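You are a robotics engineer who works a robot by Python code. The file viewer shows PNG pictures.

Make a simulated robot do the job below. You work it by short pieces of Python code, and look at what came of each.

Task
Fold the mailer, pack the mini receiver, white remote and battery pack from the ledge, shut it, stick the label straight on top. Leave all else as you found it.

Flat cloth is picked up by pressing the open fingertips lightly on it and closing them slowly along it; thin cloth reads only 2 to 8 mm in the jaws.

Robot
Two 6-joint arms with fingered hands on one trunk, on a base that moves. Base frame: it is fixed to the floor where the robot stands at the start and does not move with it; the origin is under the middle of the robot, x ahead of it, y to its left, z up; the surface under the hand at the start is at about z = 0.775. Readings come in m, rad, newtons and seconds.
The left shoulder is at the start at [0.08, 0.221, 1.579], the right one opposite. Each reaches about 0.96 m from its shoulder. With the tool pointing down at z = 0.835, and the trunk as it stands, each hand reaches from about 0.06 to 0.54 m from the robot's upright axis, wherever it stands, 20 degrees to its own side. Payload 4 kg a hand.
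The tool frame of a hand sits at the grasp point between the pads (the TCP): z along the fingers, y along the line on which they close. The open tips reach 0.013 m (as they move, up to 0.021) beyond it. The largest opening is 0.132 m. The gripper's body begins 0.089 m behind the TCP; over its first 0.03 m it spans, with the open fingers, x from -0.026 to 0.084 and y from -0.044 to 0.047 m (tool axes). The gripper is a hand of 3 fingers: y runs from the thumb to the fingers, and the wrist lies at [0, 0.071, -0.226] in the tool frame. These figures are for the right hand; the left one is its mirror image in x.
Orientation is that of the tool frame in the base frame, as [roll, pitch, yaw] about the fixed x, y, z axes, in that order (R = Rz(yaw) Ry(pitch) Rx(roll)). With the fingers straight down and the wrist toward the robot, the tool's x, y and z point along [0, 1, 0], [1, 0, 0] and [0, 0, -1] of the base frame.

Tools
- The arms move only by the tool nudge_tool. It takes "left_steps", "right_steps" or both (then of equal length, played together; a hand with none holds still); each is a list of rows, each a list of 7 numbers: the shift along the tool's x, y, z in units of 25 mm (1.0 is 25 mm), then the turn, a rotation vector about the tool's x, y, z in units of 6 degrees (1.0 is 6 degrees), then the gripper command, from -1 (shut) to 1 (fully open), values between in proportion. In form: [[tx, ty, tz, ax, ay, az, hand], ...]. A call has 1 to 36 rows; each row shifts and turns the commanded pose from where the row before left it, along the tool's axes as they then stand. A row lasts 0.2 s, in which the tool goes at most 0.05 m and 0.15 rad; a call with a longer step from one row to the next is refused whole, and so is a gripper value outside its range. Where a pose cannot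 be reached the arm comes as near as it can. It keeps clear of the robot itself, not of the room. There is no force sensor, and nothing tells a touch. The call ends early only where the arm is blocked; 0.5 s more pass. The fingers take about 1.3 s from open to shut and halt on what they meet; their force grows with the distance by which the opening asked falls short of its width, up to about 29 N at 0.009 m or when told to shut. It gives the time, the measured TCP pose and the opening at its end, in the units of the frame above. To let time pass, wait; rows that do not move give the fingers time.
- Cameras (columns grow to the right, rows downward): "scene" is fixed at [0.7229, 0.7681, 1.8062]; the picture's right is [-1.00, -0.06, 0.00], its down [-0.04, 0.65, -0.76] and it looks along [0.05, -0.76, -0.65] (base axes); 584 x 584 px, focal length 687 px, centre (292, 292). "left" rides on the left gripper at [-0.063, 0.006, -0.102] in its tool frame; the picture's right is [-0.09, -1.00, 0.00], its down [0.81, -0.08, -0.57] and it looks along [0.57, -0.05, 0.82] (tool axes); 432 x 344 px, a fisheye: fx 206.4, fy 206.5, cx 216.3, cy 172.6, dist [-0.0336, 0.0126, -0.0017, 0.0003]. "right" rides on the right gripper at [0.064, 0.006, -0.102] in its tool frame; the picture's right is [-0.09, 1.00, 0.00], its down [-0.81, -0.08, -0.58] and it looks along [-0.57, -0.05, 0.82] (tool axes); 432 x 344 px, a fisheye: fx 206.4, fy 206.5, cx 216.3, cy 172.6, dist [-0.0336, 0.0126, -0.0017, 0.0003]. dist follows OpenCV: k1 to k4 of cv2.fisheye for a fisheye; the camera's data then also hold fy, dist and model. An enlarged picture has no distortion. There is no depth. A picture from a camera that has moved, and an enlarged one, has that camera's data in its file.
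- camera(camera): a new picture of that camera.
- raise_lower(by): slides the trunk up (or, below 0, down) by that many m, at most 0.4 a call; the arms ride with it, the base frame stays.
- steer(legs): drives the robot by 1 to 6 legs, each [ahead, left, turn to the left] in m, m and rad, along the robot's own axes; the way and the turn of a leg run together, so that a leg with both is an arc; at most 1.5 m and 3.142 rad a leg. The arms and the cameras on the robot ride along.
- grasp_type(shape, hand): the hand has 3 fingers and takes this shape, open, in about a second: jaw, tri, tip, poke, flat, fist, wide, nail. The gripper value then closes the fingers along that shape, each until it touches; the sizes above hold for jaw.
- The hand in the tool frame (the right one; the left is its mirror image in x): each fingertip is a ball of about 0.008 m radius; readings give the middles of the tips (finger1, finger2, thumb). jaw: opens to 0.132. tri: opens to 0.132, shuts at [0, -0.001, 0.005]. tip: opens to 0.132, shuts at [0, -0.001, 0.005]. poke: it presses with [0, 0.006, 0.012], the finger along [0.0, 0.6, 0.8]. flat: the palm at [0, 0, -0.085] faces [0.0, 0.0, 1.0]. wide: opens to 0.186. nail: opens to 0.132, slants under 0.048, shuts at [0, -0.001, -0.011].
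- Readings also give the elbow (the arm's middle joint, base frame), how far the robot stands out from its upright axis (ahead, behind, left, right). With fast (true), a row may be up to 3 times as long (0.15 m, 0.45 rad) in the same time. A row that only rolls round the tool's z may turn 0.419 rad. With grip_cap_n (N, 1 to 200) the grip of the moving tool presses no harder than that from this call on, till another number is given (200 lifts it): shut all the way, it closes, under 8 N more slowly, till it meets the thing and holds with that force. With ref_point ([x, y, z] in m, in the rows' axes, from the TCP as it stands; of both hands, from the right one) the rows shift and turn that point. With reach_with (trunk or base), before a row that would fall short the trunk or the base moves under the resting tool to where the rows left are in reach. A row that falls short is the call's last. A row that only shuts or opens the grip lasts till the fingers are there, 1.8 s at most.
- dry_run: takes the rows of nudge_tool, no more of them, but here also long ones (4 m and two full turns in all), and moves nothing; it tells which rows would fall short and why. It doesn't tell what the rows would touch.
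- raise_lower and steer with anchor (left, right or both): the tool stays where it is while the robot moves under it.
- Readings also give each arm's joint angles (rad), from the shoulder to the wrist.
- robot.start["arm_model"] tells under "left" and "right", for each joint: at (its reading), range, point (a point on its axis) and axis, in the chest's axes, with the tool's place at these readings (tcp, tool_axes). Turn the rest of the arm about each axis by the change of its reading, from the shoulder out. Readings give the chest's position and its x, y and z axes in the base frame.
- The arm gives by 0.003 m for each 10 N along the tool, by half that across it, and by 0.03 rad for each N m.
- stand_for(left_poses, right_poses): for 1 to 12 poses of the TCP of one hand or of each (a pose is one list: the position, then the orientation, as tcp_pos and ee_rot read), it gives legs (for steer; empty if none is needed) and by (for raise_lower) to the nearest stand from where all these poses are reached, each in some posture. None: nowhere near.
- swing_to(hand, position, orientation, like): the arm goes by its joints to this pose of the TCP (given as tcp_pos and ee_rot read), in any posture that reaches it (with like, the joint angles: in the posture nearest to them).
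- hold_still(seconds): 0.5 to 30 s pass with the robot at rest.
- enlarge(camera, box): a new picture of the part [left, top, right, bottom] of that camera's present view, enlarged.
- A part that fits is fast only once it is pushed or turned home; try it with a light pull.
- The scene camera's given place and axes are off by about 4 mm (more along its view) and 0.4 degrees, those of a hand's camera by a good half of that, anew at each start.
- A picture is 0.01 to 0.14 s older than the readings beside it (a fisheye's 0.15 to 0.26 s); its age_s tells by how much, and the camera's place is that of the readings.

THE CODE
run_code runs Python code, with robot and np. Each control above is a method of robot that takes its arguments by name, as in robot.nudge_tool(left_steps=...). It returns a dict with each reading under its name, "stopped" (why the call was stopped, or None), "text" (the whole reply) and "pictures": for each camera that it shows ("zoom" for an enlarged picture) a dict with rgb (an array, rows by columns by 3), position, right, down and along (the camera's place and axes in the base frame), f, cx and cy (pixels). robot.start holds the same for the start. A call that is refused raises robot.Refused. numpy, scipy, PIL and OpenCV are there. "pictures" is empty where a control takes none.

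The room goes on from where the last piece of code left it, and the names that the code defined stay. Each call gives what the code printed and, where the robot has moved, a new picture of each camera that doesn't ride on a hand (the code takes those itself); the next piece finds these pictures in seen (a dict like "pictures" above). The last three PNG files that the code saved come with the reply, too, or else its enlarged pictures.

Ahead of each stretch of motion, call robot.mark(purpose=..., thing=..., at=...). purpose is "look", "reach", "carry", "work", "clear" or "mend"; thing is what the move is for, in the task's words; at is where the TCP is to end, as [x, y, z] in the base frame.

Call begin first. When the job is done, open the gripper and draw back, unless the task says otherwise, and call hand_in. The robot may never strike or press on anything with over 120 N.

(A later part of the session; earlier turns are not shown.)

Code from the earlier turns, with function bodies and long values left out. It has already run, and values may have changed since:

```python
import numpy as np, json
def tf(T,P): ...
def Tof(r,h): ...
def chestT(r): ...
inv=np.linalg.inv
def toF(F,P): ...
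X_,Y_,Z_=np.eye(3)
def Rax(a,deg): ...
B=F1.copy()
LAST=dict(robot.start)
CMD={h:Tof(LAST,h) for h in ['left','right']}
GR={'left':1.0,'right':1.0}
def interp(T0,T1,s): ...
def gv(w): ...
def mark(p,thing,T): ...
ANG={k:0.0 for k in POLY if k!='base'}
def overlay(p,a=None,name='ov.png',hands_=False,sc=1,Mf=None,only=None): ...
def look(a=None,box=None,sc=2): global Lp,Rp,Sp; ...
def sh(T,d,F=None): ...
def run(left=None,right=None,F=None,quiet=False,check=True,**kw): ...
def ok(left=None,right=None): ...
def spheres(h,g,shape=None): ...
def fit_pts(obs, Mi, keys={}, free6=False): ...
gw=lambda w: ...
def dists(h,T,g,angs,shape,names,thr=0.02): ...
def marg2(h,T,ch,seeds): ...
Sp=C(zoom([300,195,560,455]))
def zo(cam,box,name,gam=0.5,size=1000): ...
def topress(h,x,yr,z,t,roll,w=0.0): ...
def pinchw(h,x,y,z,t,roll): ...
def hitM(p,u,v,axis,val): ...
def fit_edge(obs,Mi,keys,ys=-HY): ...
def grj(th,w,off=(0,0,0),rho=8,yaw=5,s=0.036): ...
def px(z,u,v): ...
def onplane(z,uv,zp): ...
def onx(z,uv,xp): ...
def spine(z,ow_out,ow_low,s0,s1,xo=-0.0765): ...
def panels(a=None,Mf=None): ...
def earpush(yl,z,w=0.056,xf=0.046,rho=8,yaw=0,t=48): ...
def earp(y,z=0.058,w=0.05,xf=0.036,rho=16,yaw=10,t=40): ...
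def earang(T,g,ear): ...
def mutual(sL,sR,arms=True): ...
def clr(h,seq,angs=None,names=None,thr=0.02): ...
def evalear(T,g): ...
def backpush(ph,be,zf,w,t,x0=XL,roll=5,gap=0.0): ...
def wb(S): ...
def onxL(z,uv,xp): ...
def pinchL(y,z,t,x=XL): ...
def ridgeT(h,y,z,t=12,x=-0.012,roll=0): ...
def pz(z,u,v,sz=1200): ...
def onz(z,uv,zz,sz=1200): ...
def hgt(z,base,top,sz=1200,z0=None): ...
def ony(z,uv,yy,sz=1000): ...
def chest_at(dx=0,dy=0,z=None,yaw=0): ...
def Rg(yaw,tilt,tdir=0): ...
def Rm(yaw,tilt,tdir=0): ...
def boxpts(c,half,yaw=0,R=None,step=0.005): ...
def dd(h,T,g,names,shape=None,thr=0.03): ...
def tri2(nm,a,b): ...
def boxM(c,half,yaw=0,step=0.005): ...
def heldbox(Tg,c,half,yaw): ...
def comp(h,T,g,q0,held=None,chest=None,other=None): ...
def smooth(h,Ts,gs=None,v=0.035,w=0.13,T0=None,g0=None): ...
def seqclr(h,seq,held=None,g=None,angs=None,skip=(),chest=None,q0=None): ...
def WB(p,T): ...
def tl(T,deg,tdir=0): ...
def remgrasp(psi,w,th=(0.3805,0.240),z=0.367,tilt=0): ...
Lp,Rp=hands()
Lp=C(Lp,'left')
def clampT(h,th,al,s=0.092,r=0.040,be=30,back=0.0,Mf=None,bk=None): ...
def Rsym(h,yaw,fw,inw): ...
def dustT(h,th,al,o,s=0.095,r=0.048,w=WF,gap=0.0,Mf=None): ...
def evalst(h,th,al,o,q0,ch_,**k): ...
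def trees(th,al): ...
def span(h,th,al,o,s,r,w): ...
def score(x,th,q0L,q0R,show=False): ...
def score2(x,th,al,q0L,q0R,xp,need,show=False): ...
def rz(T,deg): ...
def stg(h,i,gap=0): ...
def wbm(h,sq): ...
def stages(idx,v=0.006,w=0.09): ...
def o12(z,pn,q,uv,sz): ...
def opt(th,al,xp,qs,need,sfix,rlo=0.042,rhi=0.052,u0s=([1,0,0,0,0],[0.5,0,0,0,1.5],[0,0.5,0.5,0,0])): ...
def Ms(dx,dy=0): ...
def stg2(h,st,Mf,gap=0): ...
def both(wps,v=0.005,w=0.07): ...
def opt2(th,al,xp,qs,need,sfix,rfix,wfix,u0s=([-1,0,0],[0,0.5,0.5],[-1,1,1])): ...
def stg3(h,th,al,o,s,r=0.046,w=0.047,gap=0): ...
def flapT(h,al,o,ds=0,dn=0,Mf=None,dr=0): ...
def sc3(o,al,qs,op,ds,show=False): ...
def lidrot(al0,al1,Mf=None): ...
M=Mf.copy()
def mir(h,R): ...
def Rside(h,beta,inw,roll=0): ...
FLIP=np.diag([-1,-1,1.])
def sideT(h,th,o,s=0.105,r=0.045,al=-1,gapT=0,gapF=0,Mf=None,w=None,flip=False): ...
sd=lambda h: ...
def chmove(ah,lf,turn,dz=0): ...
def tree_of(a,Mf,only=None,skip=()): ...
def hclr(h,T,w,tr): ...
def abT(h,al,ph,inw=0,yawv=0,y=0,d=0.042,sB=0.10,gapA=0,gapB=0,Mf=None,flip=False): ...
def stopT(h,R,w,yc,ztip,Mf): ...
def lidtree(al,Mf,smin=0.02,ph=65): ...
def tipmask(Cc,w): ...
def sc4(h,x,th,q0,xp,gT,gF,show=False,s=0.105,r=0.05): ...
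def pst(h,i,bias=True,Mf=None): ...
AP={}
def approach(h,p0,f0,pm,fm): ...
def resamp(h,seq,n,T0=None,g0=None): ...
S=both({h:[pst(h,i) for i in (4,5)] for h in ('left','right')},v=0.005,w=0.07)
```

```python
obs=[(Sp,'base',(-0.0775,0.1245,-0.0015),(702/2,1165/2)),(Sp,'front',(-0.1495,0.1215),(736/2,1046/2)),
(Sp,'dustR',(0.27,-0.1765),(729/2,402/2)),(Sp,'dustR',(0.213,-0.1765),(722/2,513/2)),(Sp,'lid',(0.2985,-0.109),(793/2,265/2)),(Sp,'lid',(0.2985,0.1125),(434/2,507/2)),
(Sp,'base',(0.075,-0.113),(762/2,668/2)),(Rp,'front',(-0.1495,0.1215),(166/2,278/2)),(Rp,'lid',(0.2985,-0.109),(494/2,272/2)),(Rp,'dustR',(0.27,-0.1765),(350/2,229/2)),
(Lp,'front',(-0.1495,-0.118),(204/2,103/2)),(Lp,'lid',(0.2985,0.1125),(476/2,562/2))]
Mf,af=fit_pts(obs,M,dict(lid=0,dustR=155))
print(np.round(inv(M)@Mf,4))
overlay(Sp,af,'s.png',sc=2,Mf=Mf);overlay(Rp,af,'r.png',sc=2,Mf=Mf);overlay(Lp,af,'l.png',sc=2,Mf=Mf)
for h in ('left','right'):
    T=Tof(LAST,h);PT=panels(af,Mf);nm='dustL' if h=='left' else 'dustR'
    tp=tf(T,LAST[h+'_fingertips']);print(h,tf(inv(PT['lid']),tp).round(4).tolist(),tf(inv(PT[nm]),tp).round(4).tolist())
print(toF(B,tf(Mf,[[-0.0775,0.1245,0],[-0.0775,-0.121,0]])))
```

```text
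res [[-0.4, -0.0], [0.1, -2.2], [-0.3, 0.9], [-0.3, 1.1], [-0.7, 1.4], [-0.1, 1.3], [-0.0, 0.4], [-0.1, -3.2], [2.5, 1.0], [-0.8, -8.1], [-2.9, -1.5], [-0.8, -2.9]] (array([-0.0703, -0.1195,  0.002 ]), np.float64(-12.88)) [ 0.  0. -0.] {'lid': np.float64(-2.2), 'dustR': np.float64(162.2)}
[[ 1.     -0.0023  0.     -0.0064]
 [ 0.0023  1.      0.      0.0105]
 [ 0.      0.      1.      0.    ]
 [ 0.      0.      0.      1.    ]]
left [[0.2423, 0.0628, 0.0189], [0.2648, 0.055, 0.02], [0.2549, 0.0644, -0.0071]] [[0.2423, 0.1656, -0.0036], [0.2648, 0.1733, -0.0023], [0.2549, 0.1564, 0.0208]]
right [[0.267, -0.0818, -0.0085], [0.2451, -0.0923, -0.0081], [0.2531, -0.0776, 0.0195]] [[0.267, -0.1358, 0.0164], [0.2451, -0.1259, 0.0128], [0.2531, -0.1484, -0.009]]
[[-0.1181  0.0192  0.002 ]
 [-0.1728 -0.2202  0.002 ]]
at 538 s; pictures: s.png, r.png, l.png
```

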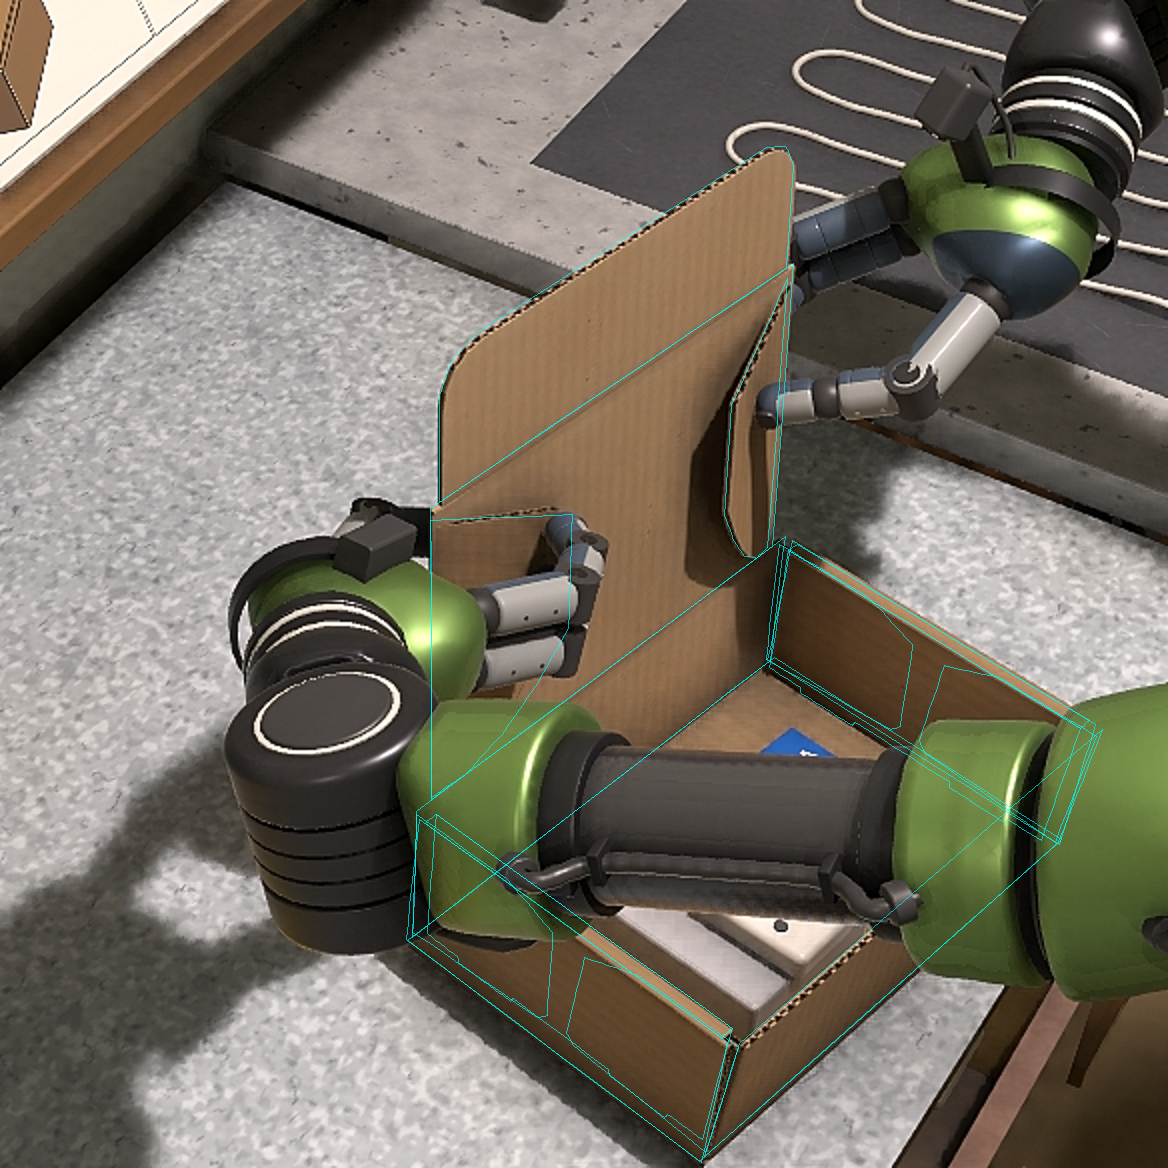

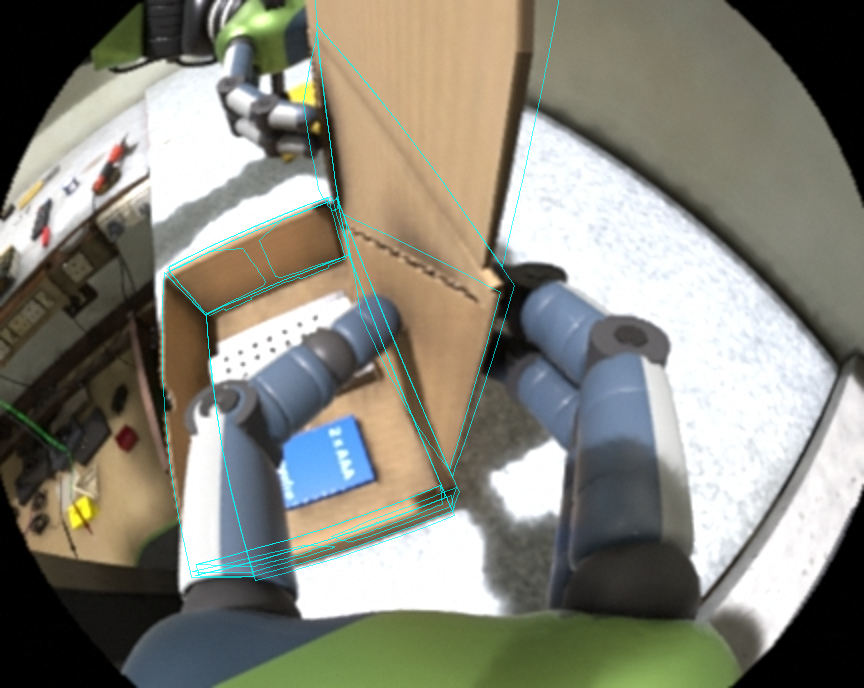

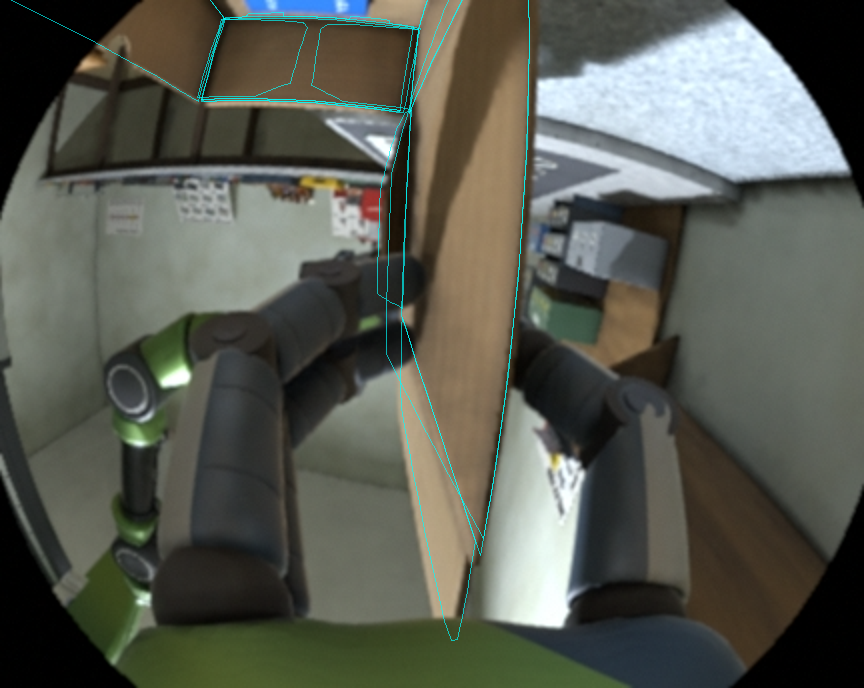

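```python
M=Mf.copy();PTC={};ANG.update(lid=-2,dustL=172,dustR=170)
S={h:[(sh(CMD[h],[0.002,0,0],M),gv(0.008)),(sh(CMD[h],[0.004,0,0],M),-1),(sh(CMD[h],[0.004,0,0],M),-1),(sh(CMD[h],[0.004,0,0],M),-1)] for h in ('left','right')}
for h in S:
    T0=S[h][-1][0];S[h]+=[(sh(T0,[0.03*u,0,0],M),-1) for u in np.linspace(0,1,8)[1:]]
print(ok(**S))
mark('mend','mailer',S['left'][-1][0])
run(**S,F=M,grip_cap_n=18)
robot.hold_still(seconds=0.5)
M=sh(M,[0.03,0,0],M)
look(None,[305,200,525,450])
for h in ('left','right'): print(np.round(LAST[h+'_fingertips'],4).tolist())
```

```text
['every row is in reach']
True
left tcp [0.1204 0.0647 0.178 ] meas-cmd(mm) [-1.3 -3.8  4.1] ang 0.32 w 0.0129 tips [[0.1084, 0.064, 0.1665], [0.112, 0.0556, 0.1893], [0.132, 0.0641, 0.1764]]
right tcp [ 0.1207 -0.0853  0.1799] meas-cmd(mm) [-0.3 -2.1  3.3] ang 0.42 w 0.0096 tips [[0.1331, -0.0806, 0.1886], [0.1302, -0.09, 0.1677], [0.1128, -0.0798, 0.1786]]
stopped None clock 540.6
chest tilt [-0.0023  0.    ]
[[-0.012, 0.0112, 0.003], [0.0125, 0.0103, 0.0044], [-0.0001, -0.0115, 0.0022]]
[[0.0114, 0.0102, 0.0041], [-0.0117, 0.0103, 0.0043], [0.0001, -0.0094, 0.0028]]
at 541 s; pictures: scene, s.png, l.png, r.png
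```

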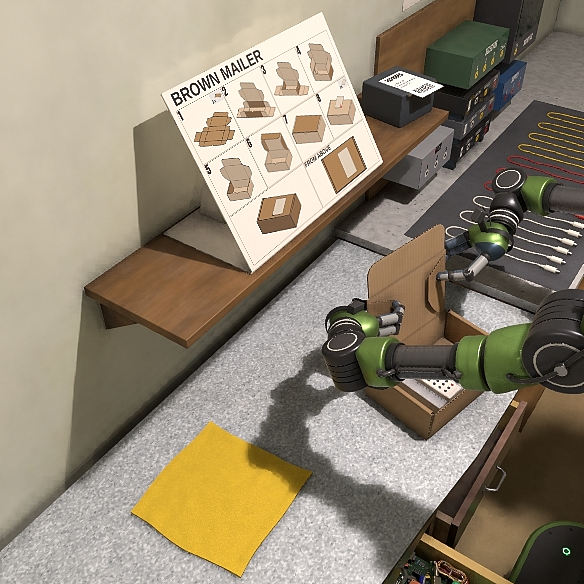

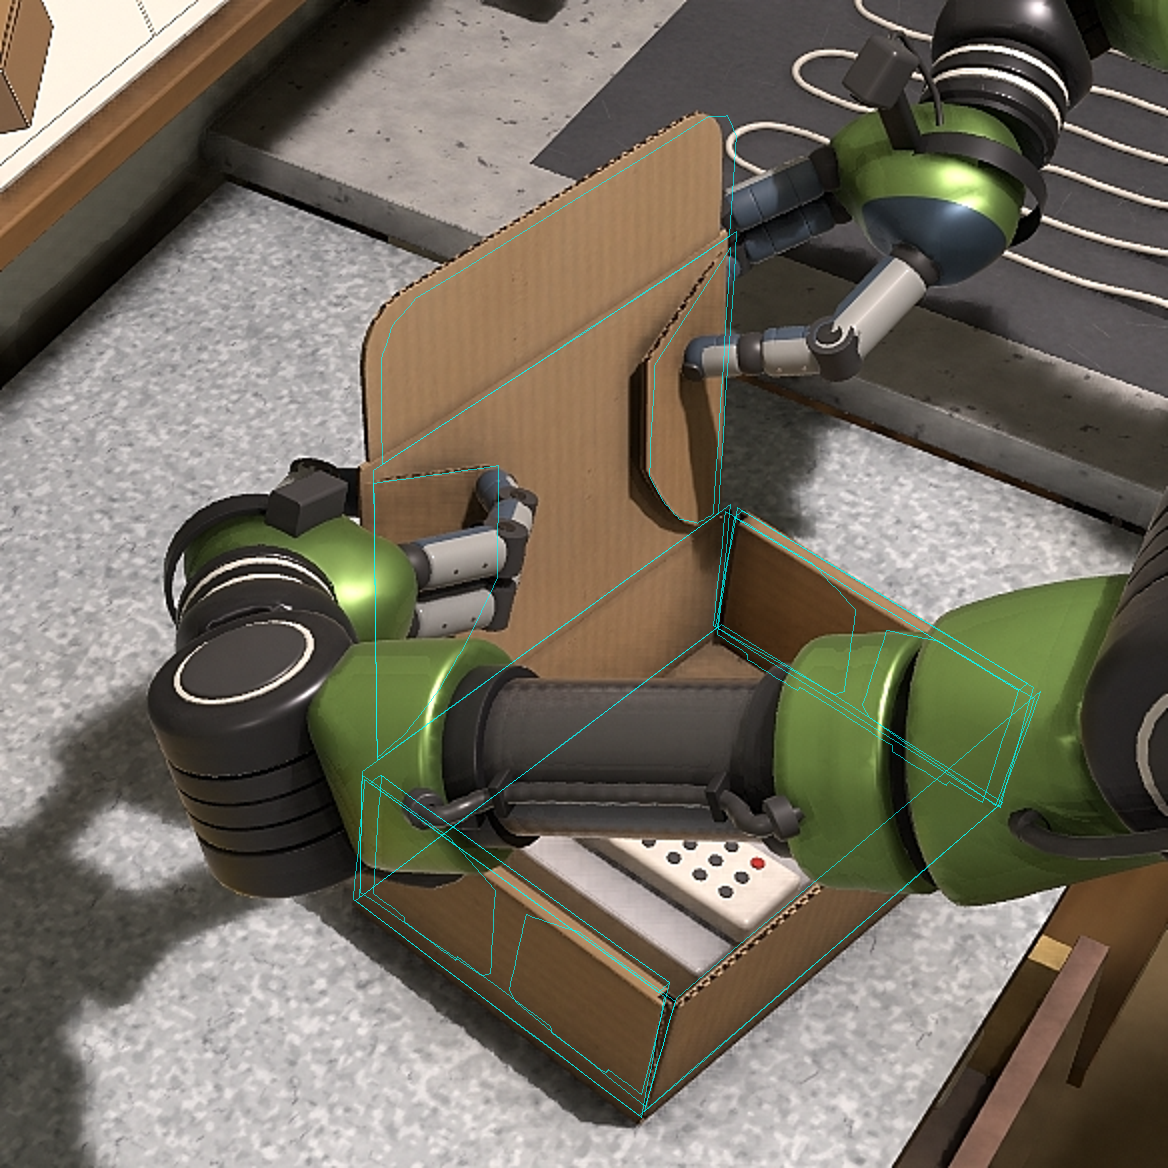

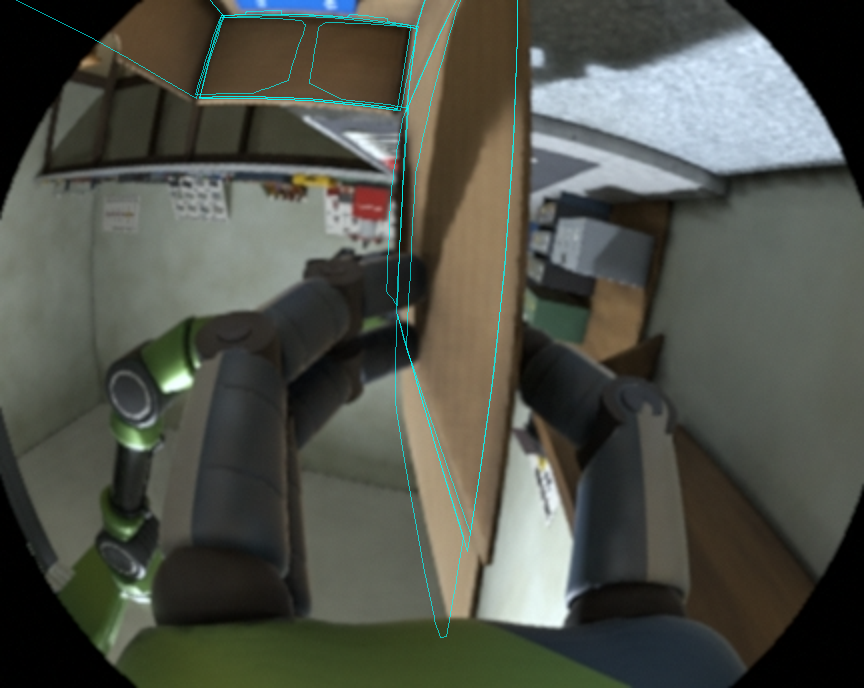

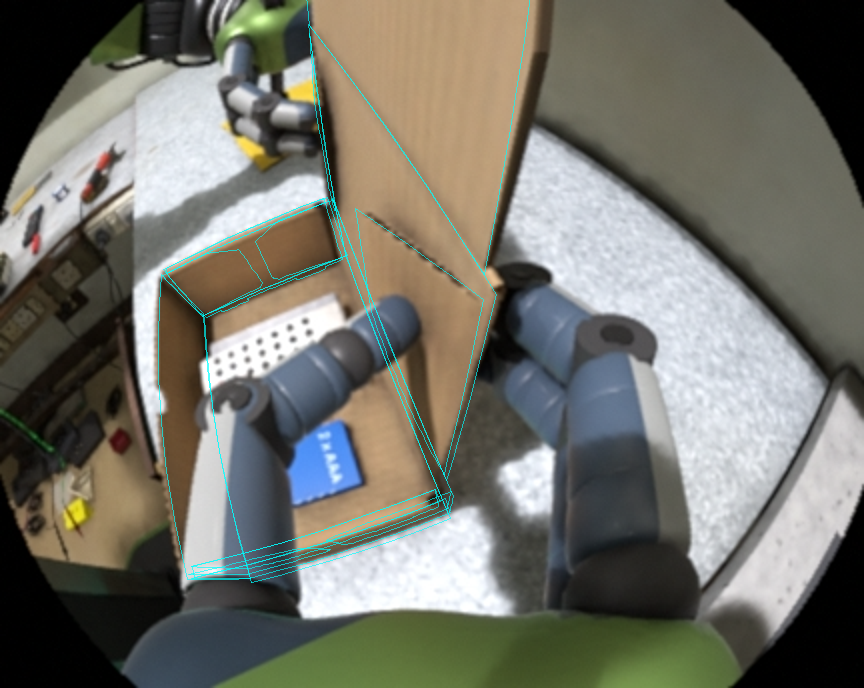

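```python
obs=[(Sp,'base',(-0.0775,0.1245,-0.0015),(638/2,1126/2)),(Sp,'front',(-0.1495,0.1215),(672/2,1007/2)),(Sp,'lid',(0.2985,-0.109),(725/2,230/2)),(Sp,'lid',(0.2985,0.1125),(362/2,464/2)),
(Sp,'base',(0.075,-0.113),(712/2,638/2)),(Rp,'front',(-0.1495,0.1215),(163/2,277/2)),(Lp,'front',(-0.1495,-0.118),(200/2,99/2)),(Lp,'lid',(0.2985,0.1125),(488/2,562/2))]
Mf,af=fit_pts(obs,M,dict(lid=-3));print(np.round(inv(M)@Mf,4))
M=Mf.copy();PTC={};AL0=round(af['lid'],1);ANG.update(lid=AL0,dustL=175,dustR=178,tuck=0)
for h in ('left','right'): print(h,tf(inv(panels()['lid']),tf(Tof(LAST,h),LAST[h+'_fingertips'])).round(4).tolist())
RECT={'tuck':(0.2985,0.3655,0.1075),'lid':(0.1495,0.2985,0.1125)}
def pdist(PT,k,P):
    Q=tf(inv(PT[k]),P);a,b,c=RECT[k];return np.sqrt(np.maximum(np.maximum(a-Q[:,0],Q[:,0]-b),0)**2+np.maximum(np.abs(Q[:,1])-c,0)**2+Q[:,2]**2)-0.0015
def Rflip(fw,inw,yaw=0): return Rax(np.array([0,0,1.]),yaw)@Rax(Y_,-fw)@Rax(X_,-inw)@Rg(0,0)@FLIP
def tuckT(al,ph,fw,inw,w,d=0.05,y=-0.035,gap=0,Mf=None):
    Mf=M if Mf is None else Mf;PT=panels({'lid':al,'tuck':ph},Mf);T=np.eye(4);T[:3,:3]=Mf[:3,:3]@Rflip(fw,inw);n=-PT['tuck'][:3,2]
    Cc,Rr=spheres('left',gv(w));fm=Cc[:,1]>0;p0=tf(PT['tuck'],[0.2985+d,y,0])-T[:3,:3]@np.array([0,w/2+0.008,0.005]);t=0.06
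    for _ in range(60):
        T[:3,3]=p0+n*t;e=(pdist(PT,'tuck',tf(T,Cc[fm]))-Rr[fm]).min()-gap
        if e<1e-4: break
        t-=e
    th=(np.minimum(pdist(PT,'lid',tf(T,Cc[~fm])),pdist(PT,'tuck',tf(T,Cc[~fm])))-Rr[~fm]).min()
    return T,t,th
ch=chestT(LAST);q=np.array([0.1,0.2,0,1.2,1.0,-1.2,2.7])
for ph,fw,d in ((0,15,0.056),(25,12,0.054),(50,10,0.052),(75,10,0.05),(98,10,0.05)):
    T,t,th=tuckT(AL0,ph,fw,20,0.03,d);m,j,q=marg2('left',T,ch,[q]);print(ph,toF(M,T[:3,3]),'off %.4f thumb %.3f'%(t,th),'m %.2f(%d)'%(m,j),q.round(1),mutual([(T,gv(0.03))],[(CMD['right'],-0.9)]),dd('left',T,gv(0.03),['ledge','board'],thr=0.06))
```

```text
res [[0.6, -0.8], [-0.3, -3.0], [-1.0, 2.3], [0.1, 2.1], [-0.4, 0.7], [-0.7, -2.4], [-3.8, -1.1], [-0.1, -4.6]] (array([-0.0423, -0.1238,  0.002 ]), np.float64(-13.18)) [ 0. -0.  0.] {'lid': np.float64(-4.8)}
[[ 1.      0.0052  0.     -0.0018]
 [-0.0052  1.      0.      0.002 ]
 [ 0.      0.      1.      0.    ]
 [ 0.      0.      0.      1.    ]]
left [[0.2418, 0.0624, 0.0161], [0.2649, 0.054, 0.0159], [0.2552, 0.0626, -0.0058]]
right [[0.2675, -0.0821, -0.0057], [0.2464, -0.0915, -0.0061], [0.2546, -0.0813, 0.0129]]
0 [ 0.1701 -0.0333  0.2803] off 0.0366 thumb 0.069 m -0.06(7) [-0.3  0.4  0.   1.5  0.2 -0.8  3. ] [79] {'ledge': ('t1', np.float64(14.7)), 'board': ('t1', np.float64(34.4))}
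25 [ 0.1343 -0.0333  0.2881] off 0.0244 thumb 0.062 m -0.07(7) [-0.4  0.3  0.   1.6  0.2 -0.9  3. ] [81] {'ledge': ('t1', np.float64(46.5))}
50 [ 0.1053 -0.0333  0.2794] off 0.0177 thumb 0.049 m -0.08(7) [-0.4  0.2  0.   1.7  0.2 -1.   3. ] [78] {}
75 [ 0.0871 -0.0333  0.2639] off 0.0165 thumb 0.033 m -0.08(7) [-0.4  0.2  0.   1.7  0.2 -1.   3. ] [65] {}
98 [ 0.0765 -0.0333  0.2479] off 0.0185 thumb 0.015 m -0.08(7) [-0.4  0.1  0.   1.7  0.2 -0.9  3. ] [51] {}
at 541 s; pictures: none, as the robot has not moved
```

```python
def digT(al,ph,o,w,d=0.05,y=-0.035,gap=0,Mf=None,thumb=True,panel='tuck'):
    Mf=M if Mf is None else Mf;PT=panels({'lid':al,'tuck':ph},Mf);T=np.eye(4);T[:3,:3]=Mf[:3,:3]@Rflip(*o);n=-PT[panel][:3,2]
    Cc,Rr=spheres('left',gv(w));fm=((Cc[:,1]<0) if thumb else (Cc[:,1]>0))&(Cc[:,2]>-0.08);tip=np.array([0,-w/2-0.0095,0.0043] if thumb else [0,w/2+0.008,0.005])
    p0=tf(PT[panel],[RECT[panel][0]+d,y,0])-T[:3,:3]@tip;t=0.025+gap
    for _ in range(60):
        T[:3,3]=p0+n*t;e=(pdist(PT,panel,tf(T,Cc[fm]))-Rr[fm]).min()-gap
        if abs(e)<1e-4: break
        t-=e
    oth=(np.minimum(pdist(PT,'lid',tf(T,Cc[~fm])),pdist(PT,'tuck',tf(T,Cc[~fm])))-Rr[~fm]).min()
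    return T,t,oth
q0=np.array([0.0,0.2,0,1.3,0.8,-1.1,2.7])
for o in ((10,0,0),(10,10,-10),(10,20,-15),(10,20,-25),(0,10,-20),(20,10,-10),(20,0,0),(10,35,-20),(30,10,0)):
    out=[]
    for al,ph,thumb in ((AL0,0,1),(AL0,98,1),(50,68,1),(55,62,0),(72,98,0)):
        T,t,oth=digT(al,ph,o,0.045,0.05,thumb=thumb);m,j,q=marg2('left',T,ch,[q0]);out.append('%.2f(%d) q6 %.1f oth %d'%(m,j,q[5],oth*1000))
    print(o,out)
```

```text
(10, 0, 0) ['-0.11(7) q6 -1.1 oth 39', '-0.12(7) q6 -1.0 oth 34', '-0.18(7) q6 -1.0 oth 42', '-0.16(7) q6 -0.9 oth 0', '-0.19(7) q6 -0.8 oth -8']
(10, 10, -10) ['-0.04(7) q6 -1.0 oth 36', '-0.04(7) q6 -1.0 oth 31', '-0.07(7) q6 -0.7 oth 39', '-0.06(7) q6 -0.8 oth 1', '-0.05(7) q6 -0.5 oth -7']
(10, 20, -15) ['0.03(7) q6 -1.0 oth 33', '0.04(7) q6 -1.0 oth 29', '0.13(7) q6 -0.8 oth 36', '0.06(7) q6 -0.8 oth 1', '0.26(7) q6 -0.6 oth -8']
(10, 20, -25) ['0.24(7) q6 -1.1 oth 28', '0.26(7) q6 -1.1 oth 23', '0.38(7) q6 -1.0 oth 31', '0.28(7) q6 -0.9 oth 0', '0.50(7) q6 -0.8 oth -9']
(0, 10, -20) ['0.01(7) q6 -1.2 oth 34', '0.00(7) q6 -1.2 oth 29', '-0.01(7) q6 -1.0 oth 38', '-0.01(7) q6 -1.0 oth -8', '0.02(7) q6 -0.8 oth -9']
(20, 10, -10) ['-0.03(7) q6 -0.8 oth 31', '-0.03(7) q6 -0.7 oth 30', '-0.07(7) q6 -0.5 oth 35', '-0.06(7) q6 -0.5 oth 9', '-0.05(7) q6 -0.3 oth -8']
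(20, 0, 0) ['-0.12(7) q6 -0.9 oth 34', '-0.15(7) q6 -0.9 oth 33', '-0.23(7) q6 -0.9 oth 38', '-0.20(7) q6 -0.8 oth 6', '-0.25(7) q6 -0.7 oth -7']
(10, 35, -20) ['0.22(7) q6 -1.1 oth 9', '0.25(7) q6 -1.1 oth 27', '0.43(7) q6 -1.0 oth 34', '0.35(7) q6 -1.0 oth 2', '0.61(7) q6 -0.9 oth -10']
(30, 10, 0) ['-0.11(7) q6 -0.6 oth 23', '-0.15(7) q6 -0.5 oth 33', '-0.29(7) q6 -0.6 oth 35', '-0.23(7) q6 -0.5 oth 17', '-0.31(7) q6 -0.5 oth -8']
at 541 s; pictures: none, as the robot has not moved
```

```python
OT=(10,25,-28);WT=0.045;YA=-0.03
BL=np.array([0.0013,0.0038,-0.004])
Ts,t,oth=digT(AL0,0,OT,WT,0.052,YA,gap=0.006);print(toF(M,Ts[:3,3]),t,oth)
T0=CMD['left'];Ts=sh(Ts,BL,M)
W1=sh(T0,[-0.014,0.012,0.0],M)
W2=sh(T0,[-0.012,0.072,0.016],M);W2[:3,:3]=interp(T0,Ts,0.08)[:3,:3]
W3=interp(T0,Ts,0.4);W3[:3,3]=tf(M,[0.092,0.128,0.252])
W4=interp(T0,Ts,0.75);W4[:3,3]=tf(M,[0.104,0.06,0.281])
SL=smooth('left',[W1,W2,W3,W4,Ts],[gv(0.04),gv(0.056),gv(0.056),gv(0.052),gv(WT)],v=0.018,w=0.1)
ANG.update(dustL=97)
seqclr('left',SL);print(mutual(SL,[(CMD['right'],-0.9)]),ok(left=SL))
print([ (list(dists('left',T,g,None,None,['lid','tuck'],0.03).items())+[0])[0] for T,g in SL])
```

```text
[ 0.1001 -0.0133  0.2674] 0.015549963926300108 0.020313170411712274
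left 17 rows; max err 0.0000 margins [1.61 1.5  0.41 1.35 0.74 0.27] maxstep 0.15 q_end [-0.19  0.35  0.    1.42  0.79 -1.19  2.67]
['dustL -5', 'dustL -5', 'dustL -5', 'dustL 1', 'dustL 8', 'dustL 12', 'dustL 18', 'tuck 17', 'tuck 14', 'tuck 13', 'tuck 14', 'tuck 14', 'tuck 14', 'tuck 14', 'tuck 12', 'tuck 11', 'tuck 9']
['every row is in reach']
[121, 139, 156, 173, 184, 186, 188, 190, 186, 176, 165, 153, 139, 125, 110, 95, 78] True
[('ttip-lid', 4), ('ttip-lid', 1), ('ttip-lid', 3), ('ttip-lid', 15), ('ttip-lid', 24), ('ttip-lid', 20), ('ttip-lid', 19), ('ttip-tuck', 17), ('ttip-tuck', 14), ('ttip-tuck', 14), ('ttip-tuck', 14), ('ttip-tuck', 14), ('ttip-tuck', 15), ('ttip-tuck', 14), ('ttip-tuck', 13), ('ttip-tuck', 11), ('ttip-tuck', 9)]
at 541 s; pictures: scene
```

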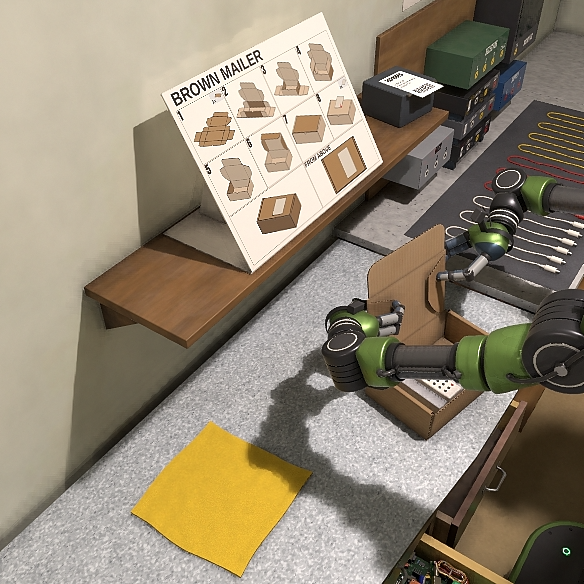

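```python
SL=[(CMD['left'],gv(0.026))]+smooth('left',[W1,W2,W3,W4,Ts],[gv(0.046),gv(0.056),gv(0.056),gv(0.052),gv(WT)],v=0.018,w=0.1,g0=gv(0.03))
mark('reach','mailer tuck flap',Ts)
run(left=SL,F=M)
robot.hold_still(seconds=0.5)
look(None,[305,200,525,450])
```

```text
left tcp [ 0.0996 -0.0138  0.2694] meas-cmd(mm) [-1.8 -4.3  6. ] ang 0.39 w 0.0453 tips [[0.0779, 0.0075, 0.2549], [0.0668, -0.0117, 0.2643], [0.1278, -0.0307, 0.2709]]
right tcp [ 0.0937 -0.0858  0.1801] meas-cmd(mm) [ 0.5 -1.   3.5] ang 0.53 w 0.0087 tips [[0.1061, -0.081, 0.1887], [0.1021, -0.09, 0.1676], [0.0852, -0.0811, 0.1787]]
stopped None clock 546.1
chest tilt [-0.0022  0.0004]
at 547 s; pictures: scene, s.png, l.png, r.png
```

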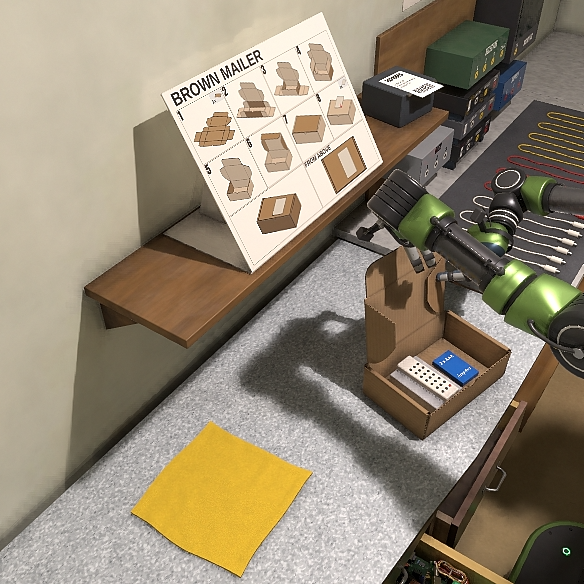

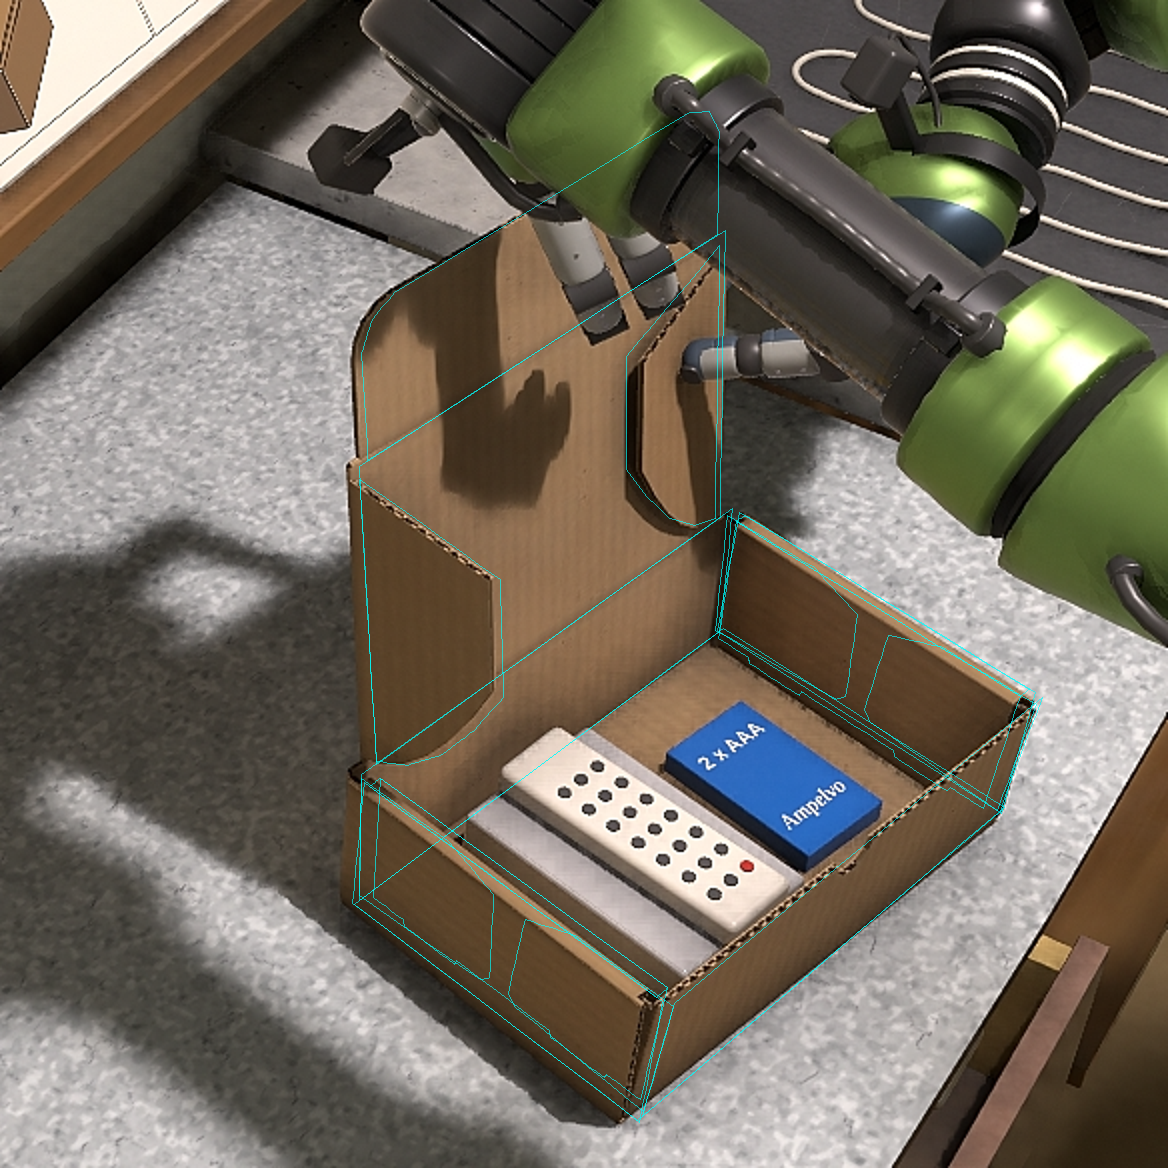

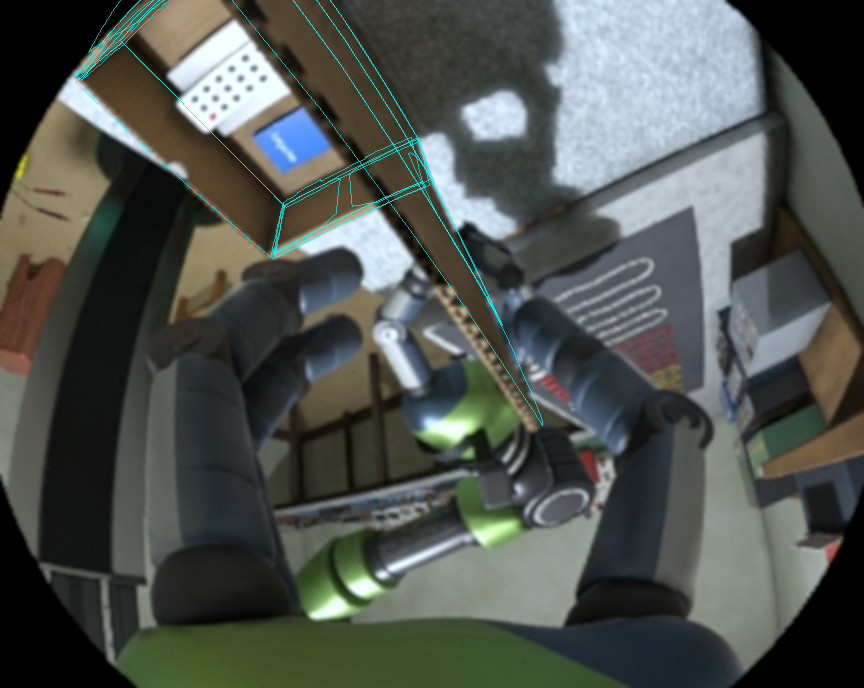

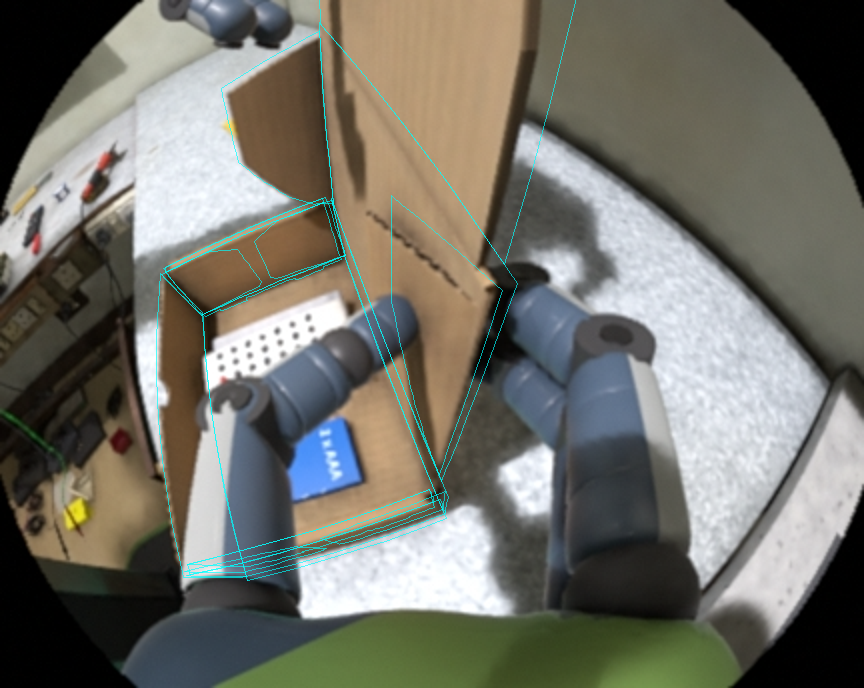

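```python
obs=[(Sp,'base',(-0.0775,0.1245,-0.0015),(619/2,1124/2)),(Sp,'front',(-0.1495,0.1215),(651/2,1005/2)),(Sp,'front',(-0.1495,-0.118),(1032/2,703/2)),(Sp,'lid',(0.2985,0.1125),(351/2,461/2)),
(Sp,'base',(0.075,-0.113),(714/2,638/2)),(Sp,'base',(0.0775,0.1245,-0.0015),(341/2,903/2)),(Sp,'base',(-0.0775,-0.121,-0.0015),(1001/2,812/2)),(Sp,'dustL',(0.27,0.1765),(495/2,578/2)),(Rp,'dustL',(0.27,0.1765),(227/2,91/2)),
(Rp,'lid',(0.2985,-0.109),(496/2,273/2)),(Rp,'front',(-0.1495,0.1215),(165/2,274/2)),(Lp,'front',(-0.1495,-0.118),(275/2,260/2)),(Lp,'front',(-0.1495,0.1215),(82/2,81/2)),(Lp,'tuck',(0.3655,-0.088),(534/2,425/2))]
Mf,af=fit_pts(obs,M,dict(lid=-3,dustL=97));print(np.round(inv(M)@Mf,4))
M=Mf.copy();PTC={};AL0=round(af['lid'],1);ANG.update(lid=AL0,dustL=round(af['dustL']),dustR=170,tuck=0)
for h in ('left','right'): print(h,tf(inv(panels()['lid']),tf(Tof(LAST,h),LAST[h+'_fingertips'])).round(4).tolist())
BL=np.array([0.0018,0.0043,-0.0055])
FOLD=[(0,(10,25,-28)),(20,(10,25,-28)),(40,(10,25,-28)),(60,(10,25,-28)),(75,(10,25,-28)),(90,(10,25,-28))]
wps=[]
for ph,o in FOLD:
    T,t,oth=digT(AL0,ph,o,WT,0.051,YA);wps.append(sh(T,BL,M));print(ph,toF(M,T[:3,3]),round(t,4),round(oth,3))
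SL=smooth('left',wps,v=0.006,w=0.1);print(len(SL),ok(left=SL),mutual(SL,[(CMD['right'],-0.9)]))
```

```text
res [[3.0, -0.7], [2.8, -2.9], [-0.9, 0.4], [2.6, 1.5], [-1.6, 1.1], [1.6, -1.4], [-2.1, 3.9], [-0.4, -1.0], [-0.2, -1.7], [-0.2, 0.2], [0.4, -3.2], [-2.7, -2.6], [-3.0, -3.1], [1.3, 1.6]] (array([-0.0399, -0.1223,  0.002 ]), np.float64(-14.28)) [-0. -0.  0.] {'lid': np.float64(-4.4), 'dustL': np.float64(97.0)}
[[ 0.9998  0.0192  0.      0.002 ]
 [-0.0192  0.9998  0.      0.002 ]
 [ 0.      0.      1.      0.    ]
 [ 0.      0.      0.      1.    ]]
left [[0.3288, 0.007, 0.0323], [0.3366, -0.0124, 0.0443], [0.352, -0.0303, -0.0154]]
right [[0.2677, -0.081, -0.0069], [0.2462, -0.0901, -0.0062], [0.2548, -0.0815, 0.0123]]
0 [ 0.0927 -0.0133  0.2676] 0.0096 0.026
20 [ 0.0749 -0.0133  0.2704] 0.0096 0.032
40 [ 0.0572 -0.0133  0.2669] 0.0095 0.031
60 [ 0.0417 -0.0133  0.2577] 0.0095 0.026
75 [ 0.0329 -0.0133  0.2478] 0.0098 0.023
90 [ 0.0271 -0.0133  0.2378] 0.012 0.022
['every row is in reach']
15 True [76, 76, 77, 77, 77, 77, 76, 76, 75, 74, 72, 68, 65, 62, 59]
at 547 s; pictures: scene
```

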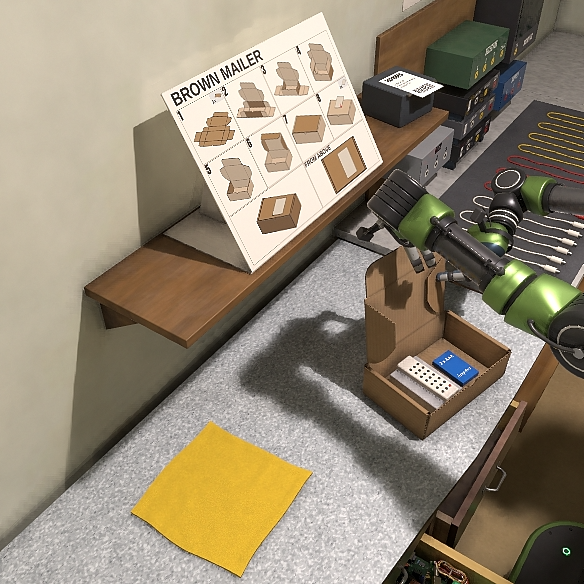

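```python
SL=smooth('left',wps[:5],v=0.006,w=0.1)
mark('work','mailer tuck flap',wps[-1])
run(left=SL,F=M)
robot.hold_still(seconds=0.5)
ANG.update(tuck=75)
look(None,[305,200,525,450])
```

```text
left tcp [ 0.0353 -0.0141  0.2498] meas-cmd(mm) [ 0.6 -5.1  7.5] ang 0.50 w 0.044 tips [[0.0138, 0.0071, 0.2349], [0.0026, -0.0121, 0.2444], [0.0622, -0.031, 0.2519]]
right tcp [ 0.0922 -0.086   0.181 ] meas-cmd(mm) [-0.8 -1.   4.4] ang 0.75 w 0.008 tips [[0.101, -0.0801, 0.1903], [0.1006, -0.09, 0.1685], [0.0827, -0.0803, 0.1797]]
stopped None clock 549.6
chest tilt [-0.0009  0.0005]
at 550 s; pictures: scene, s.png, l.png, r.png
```

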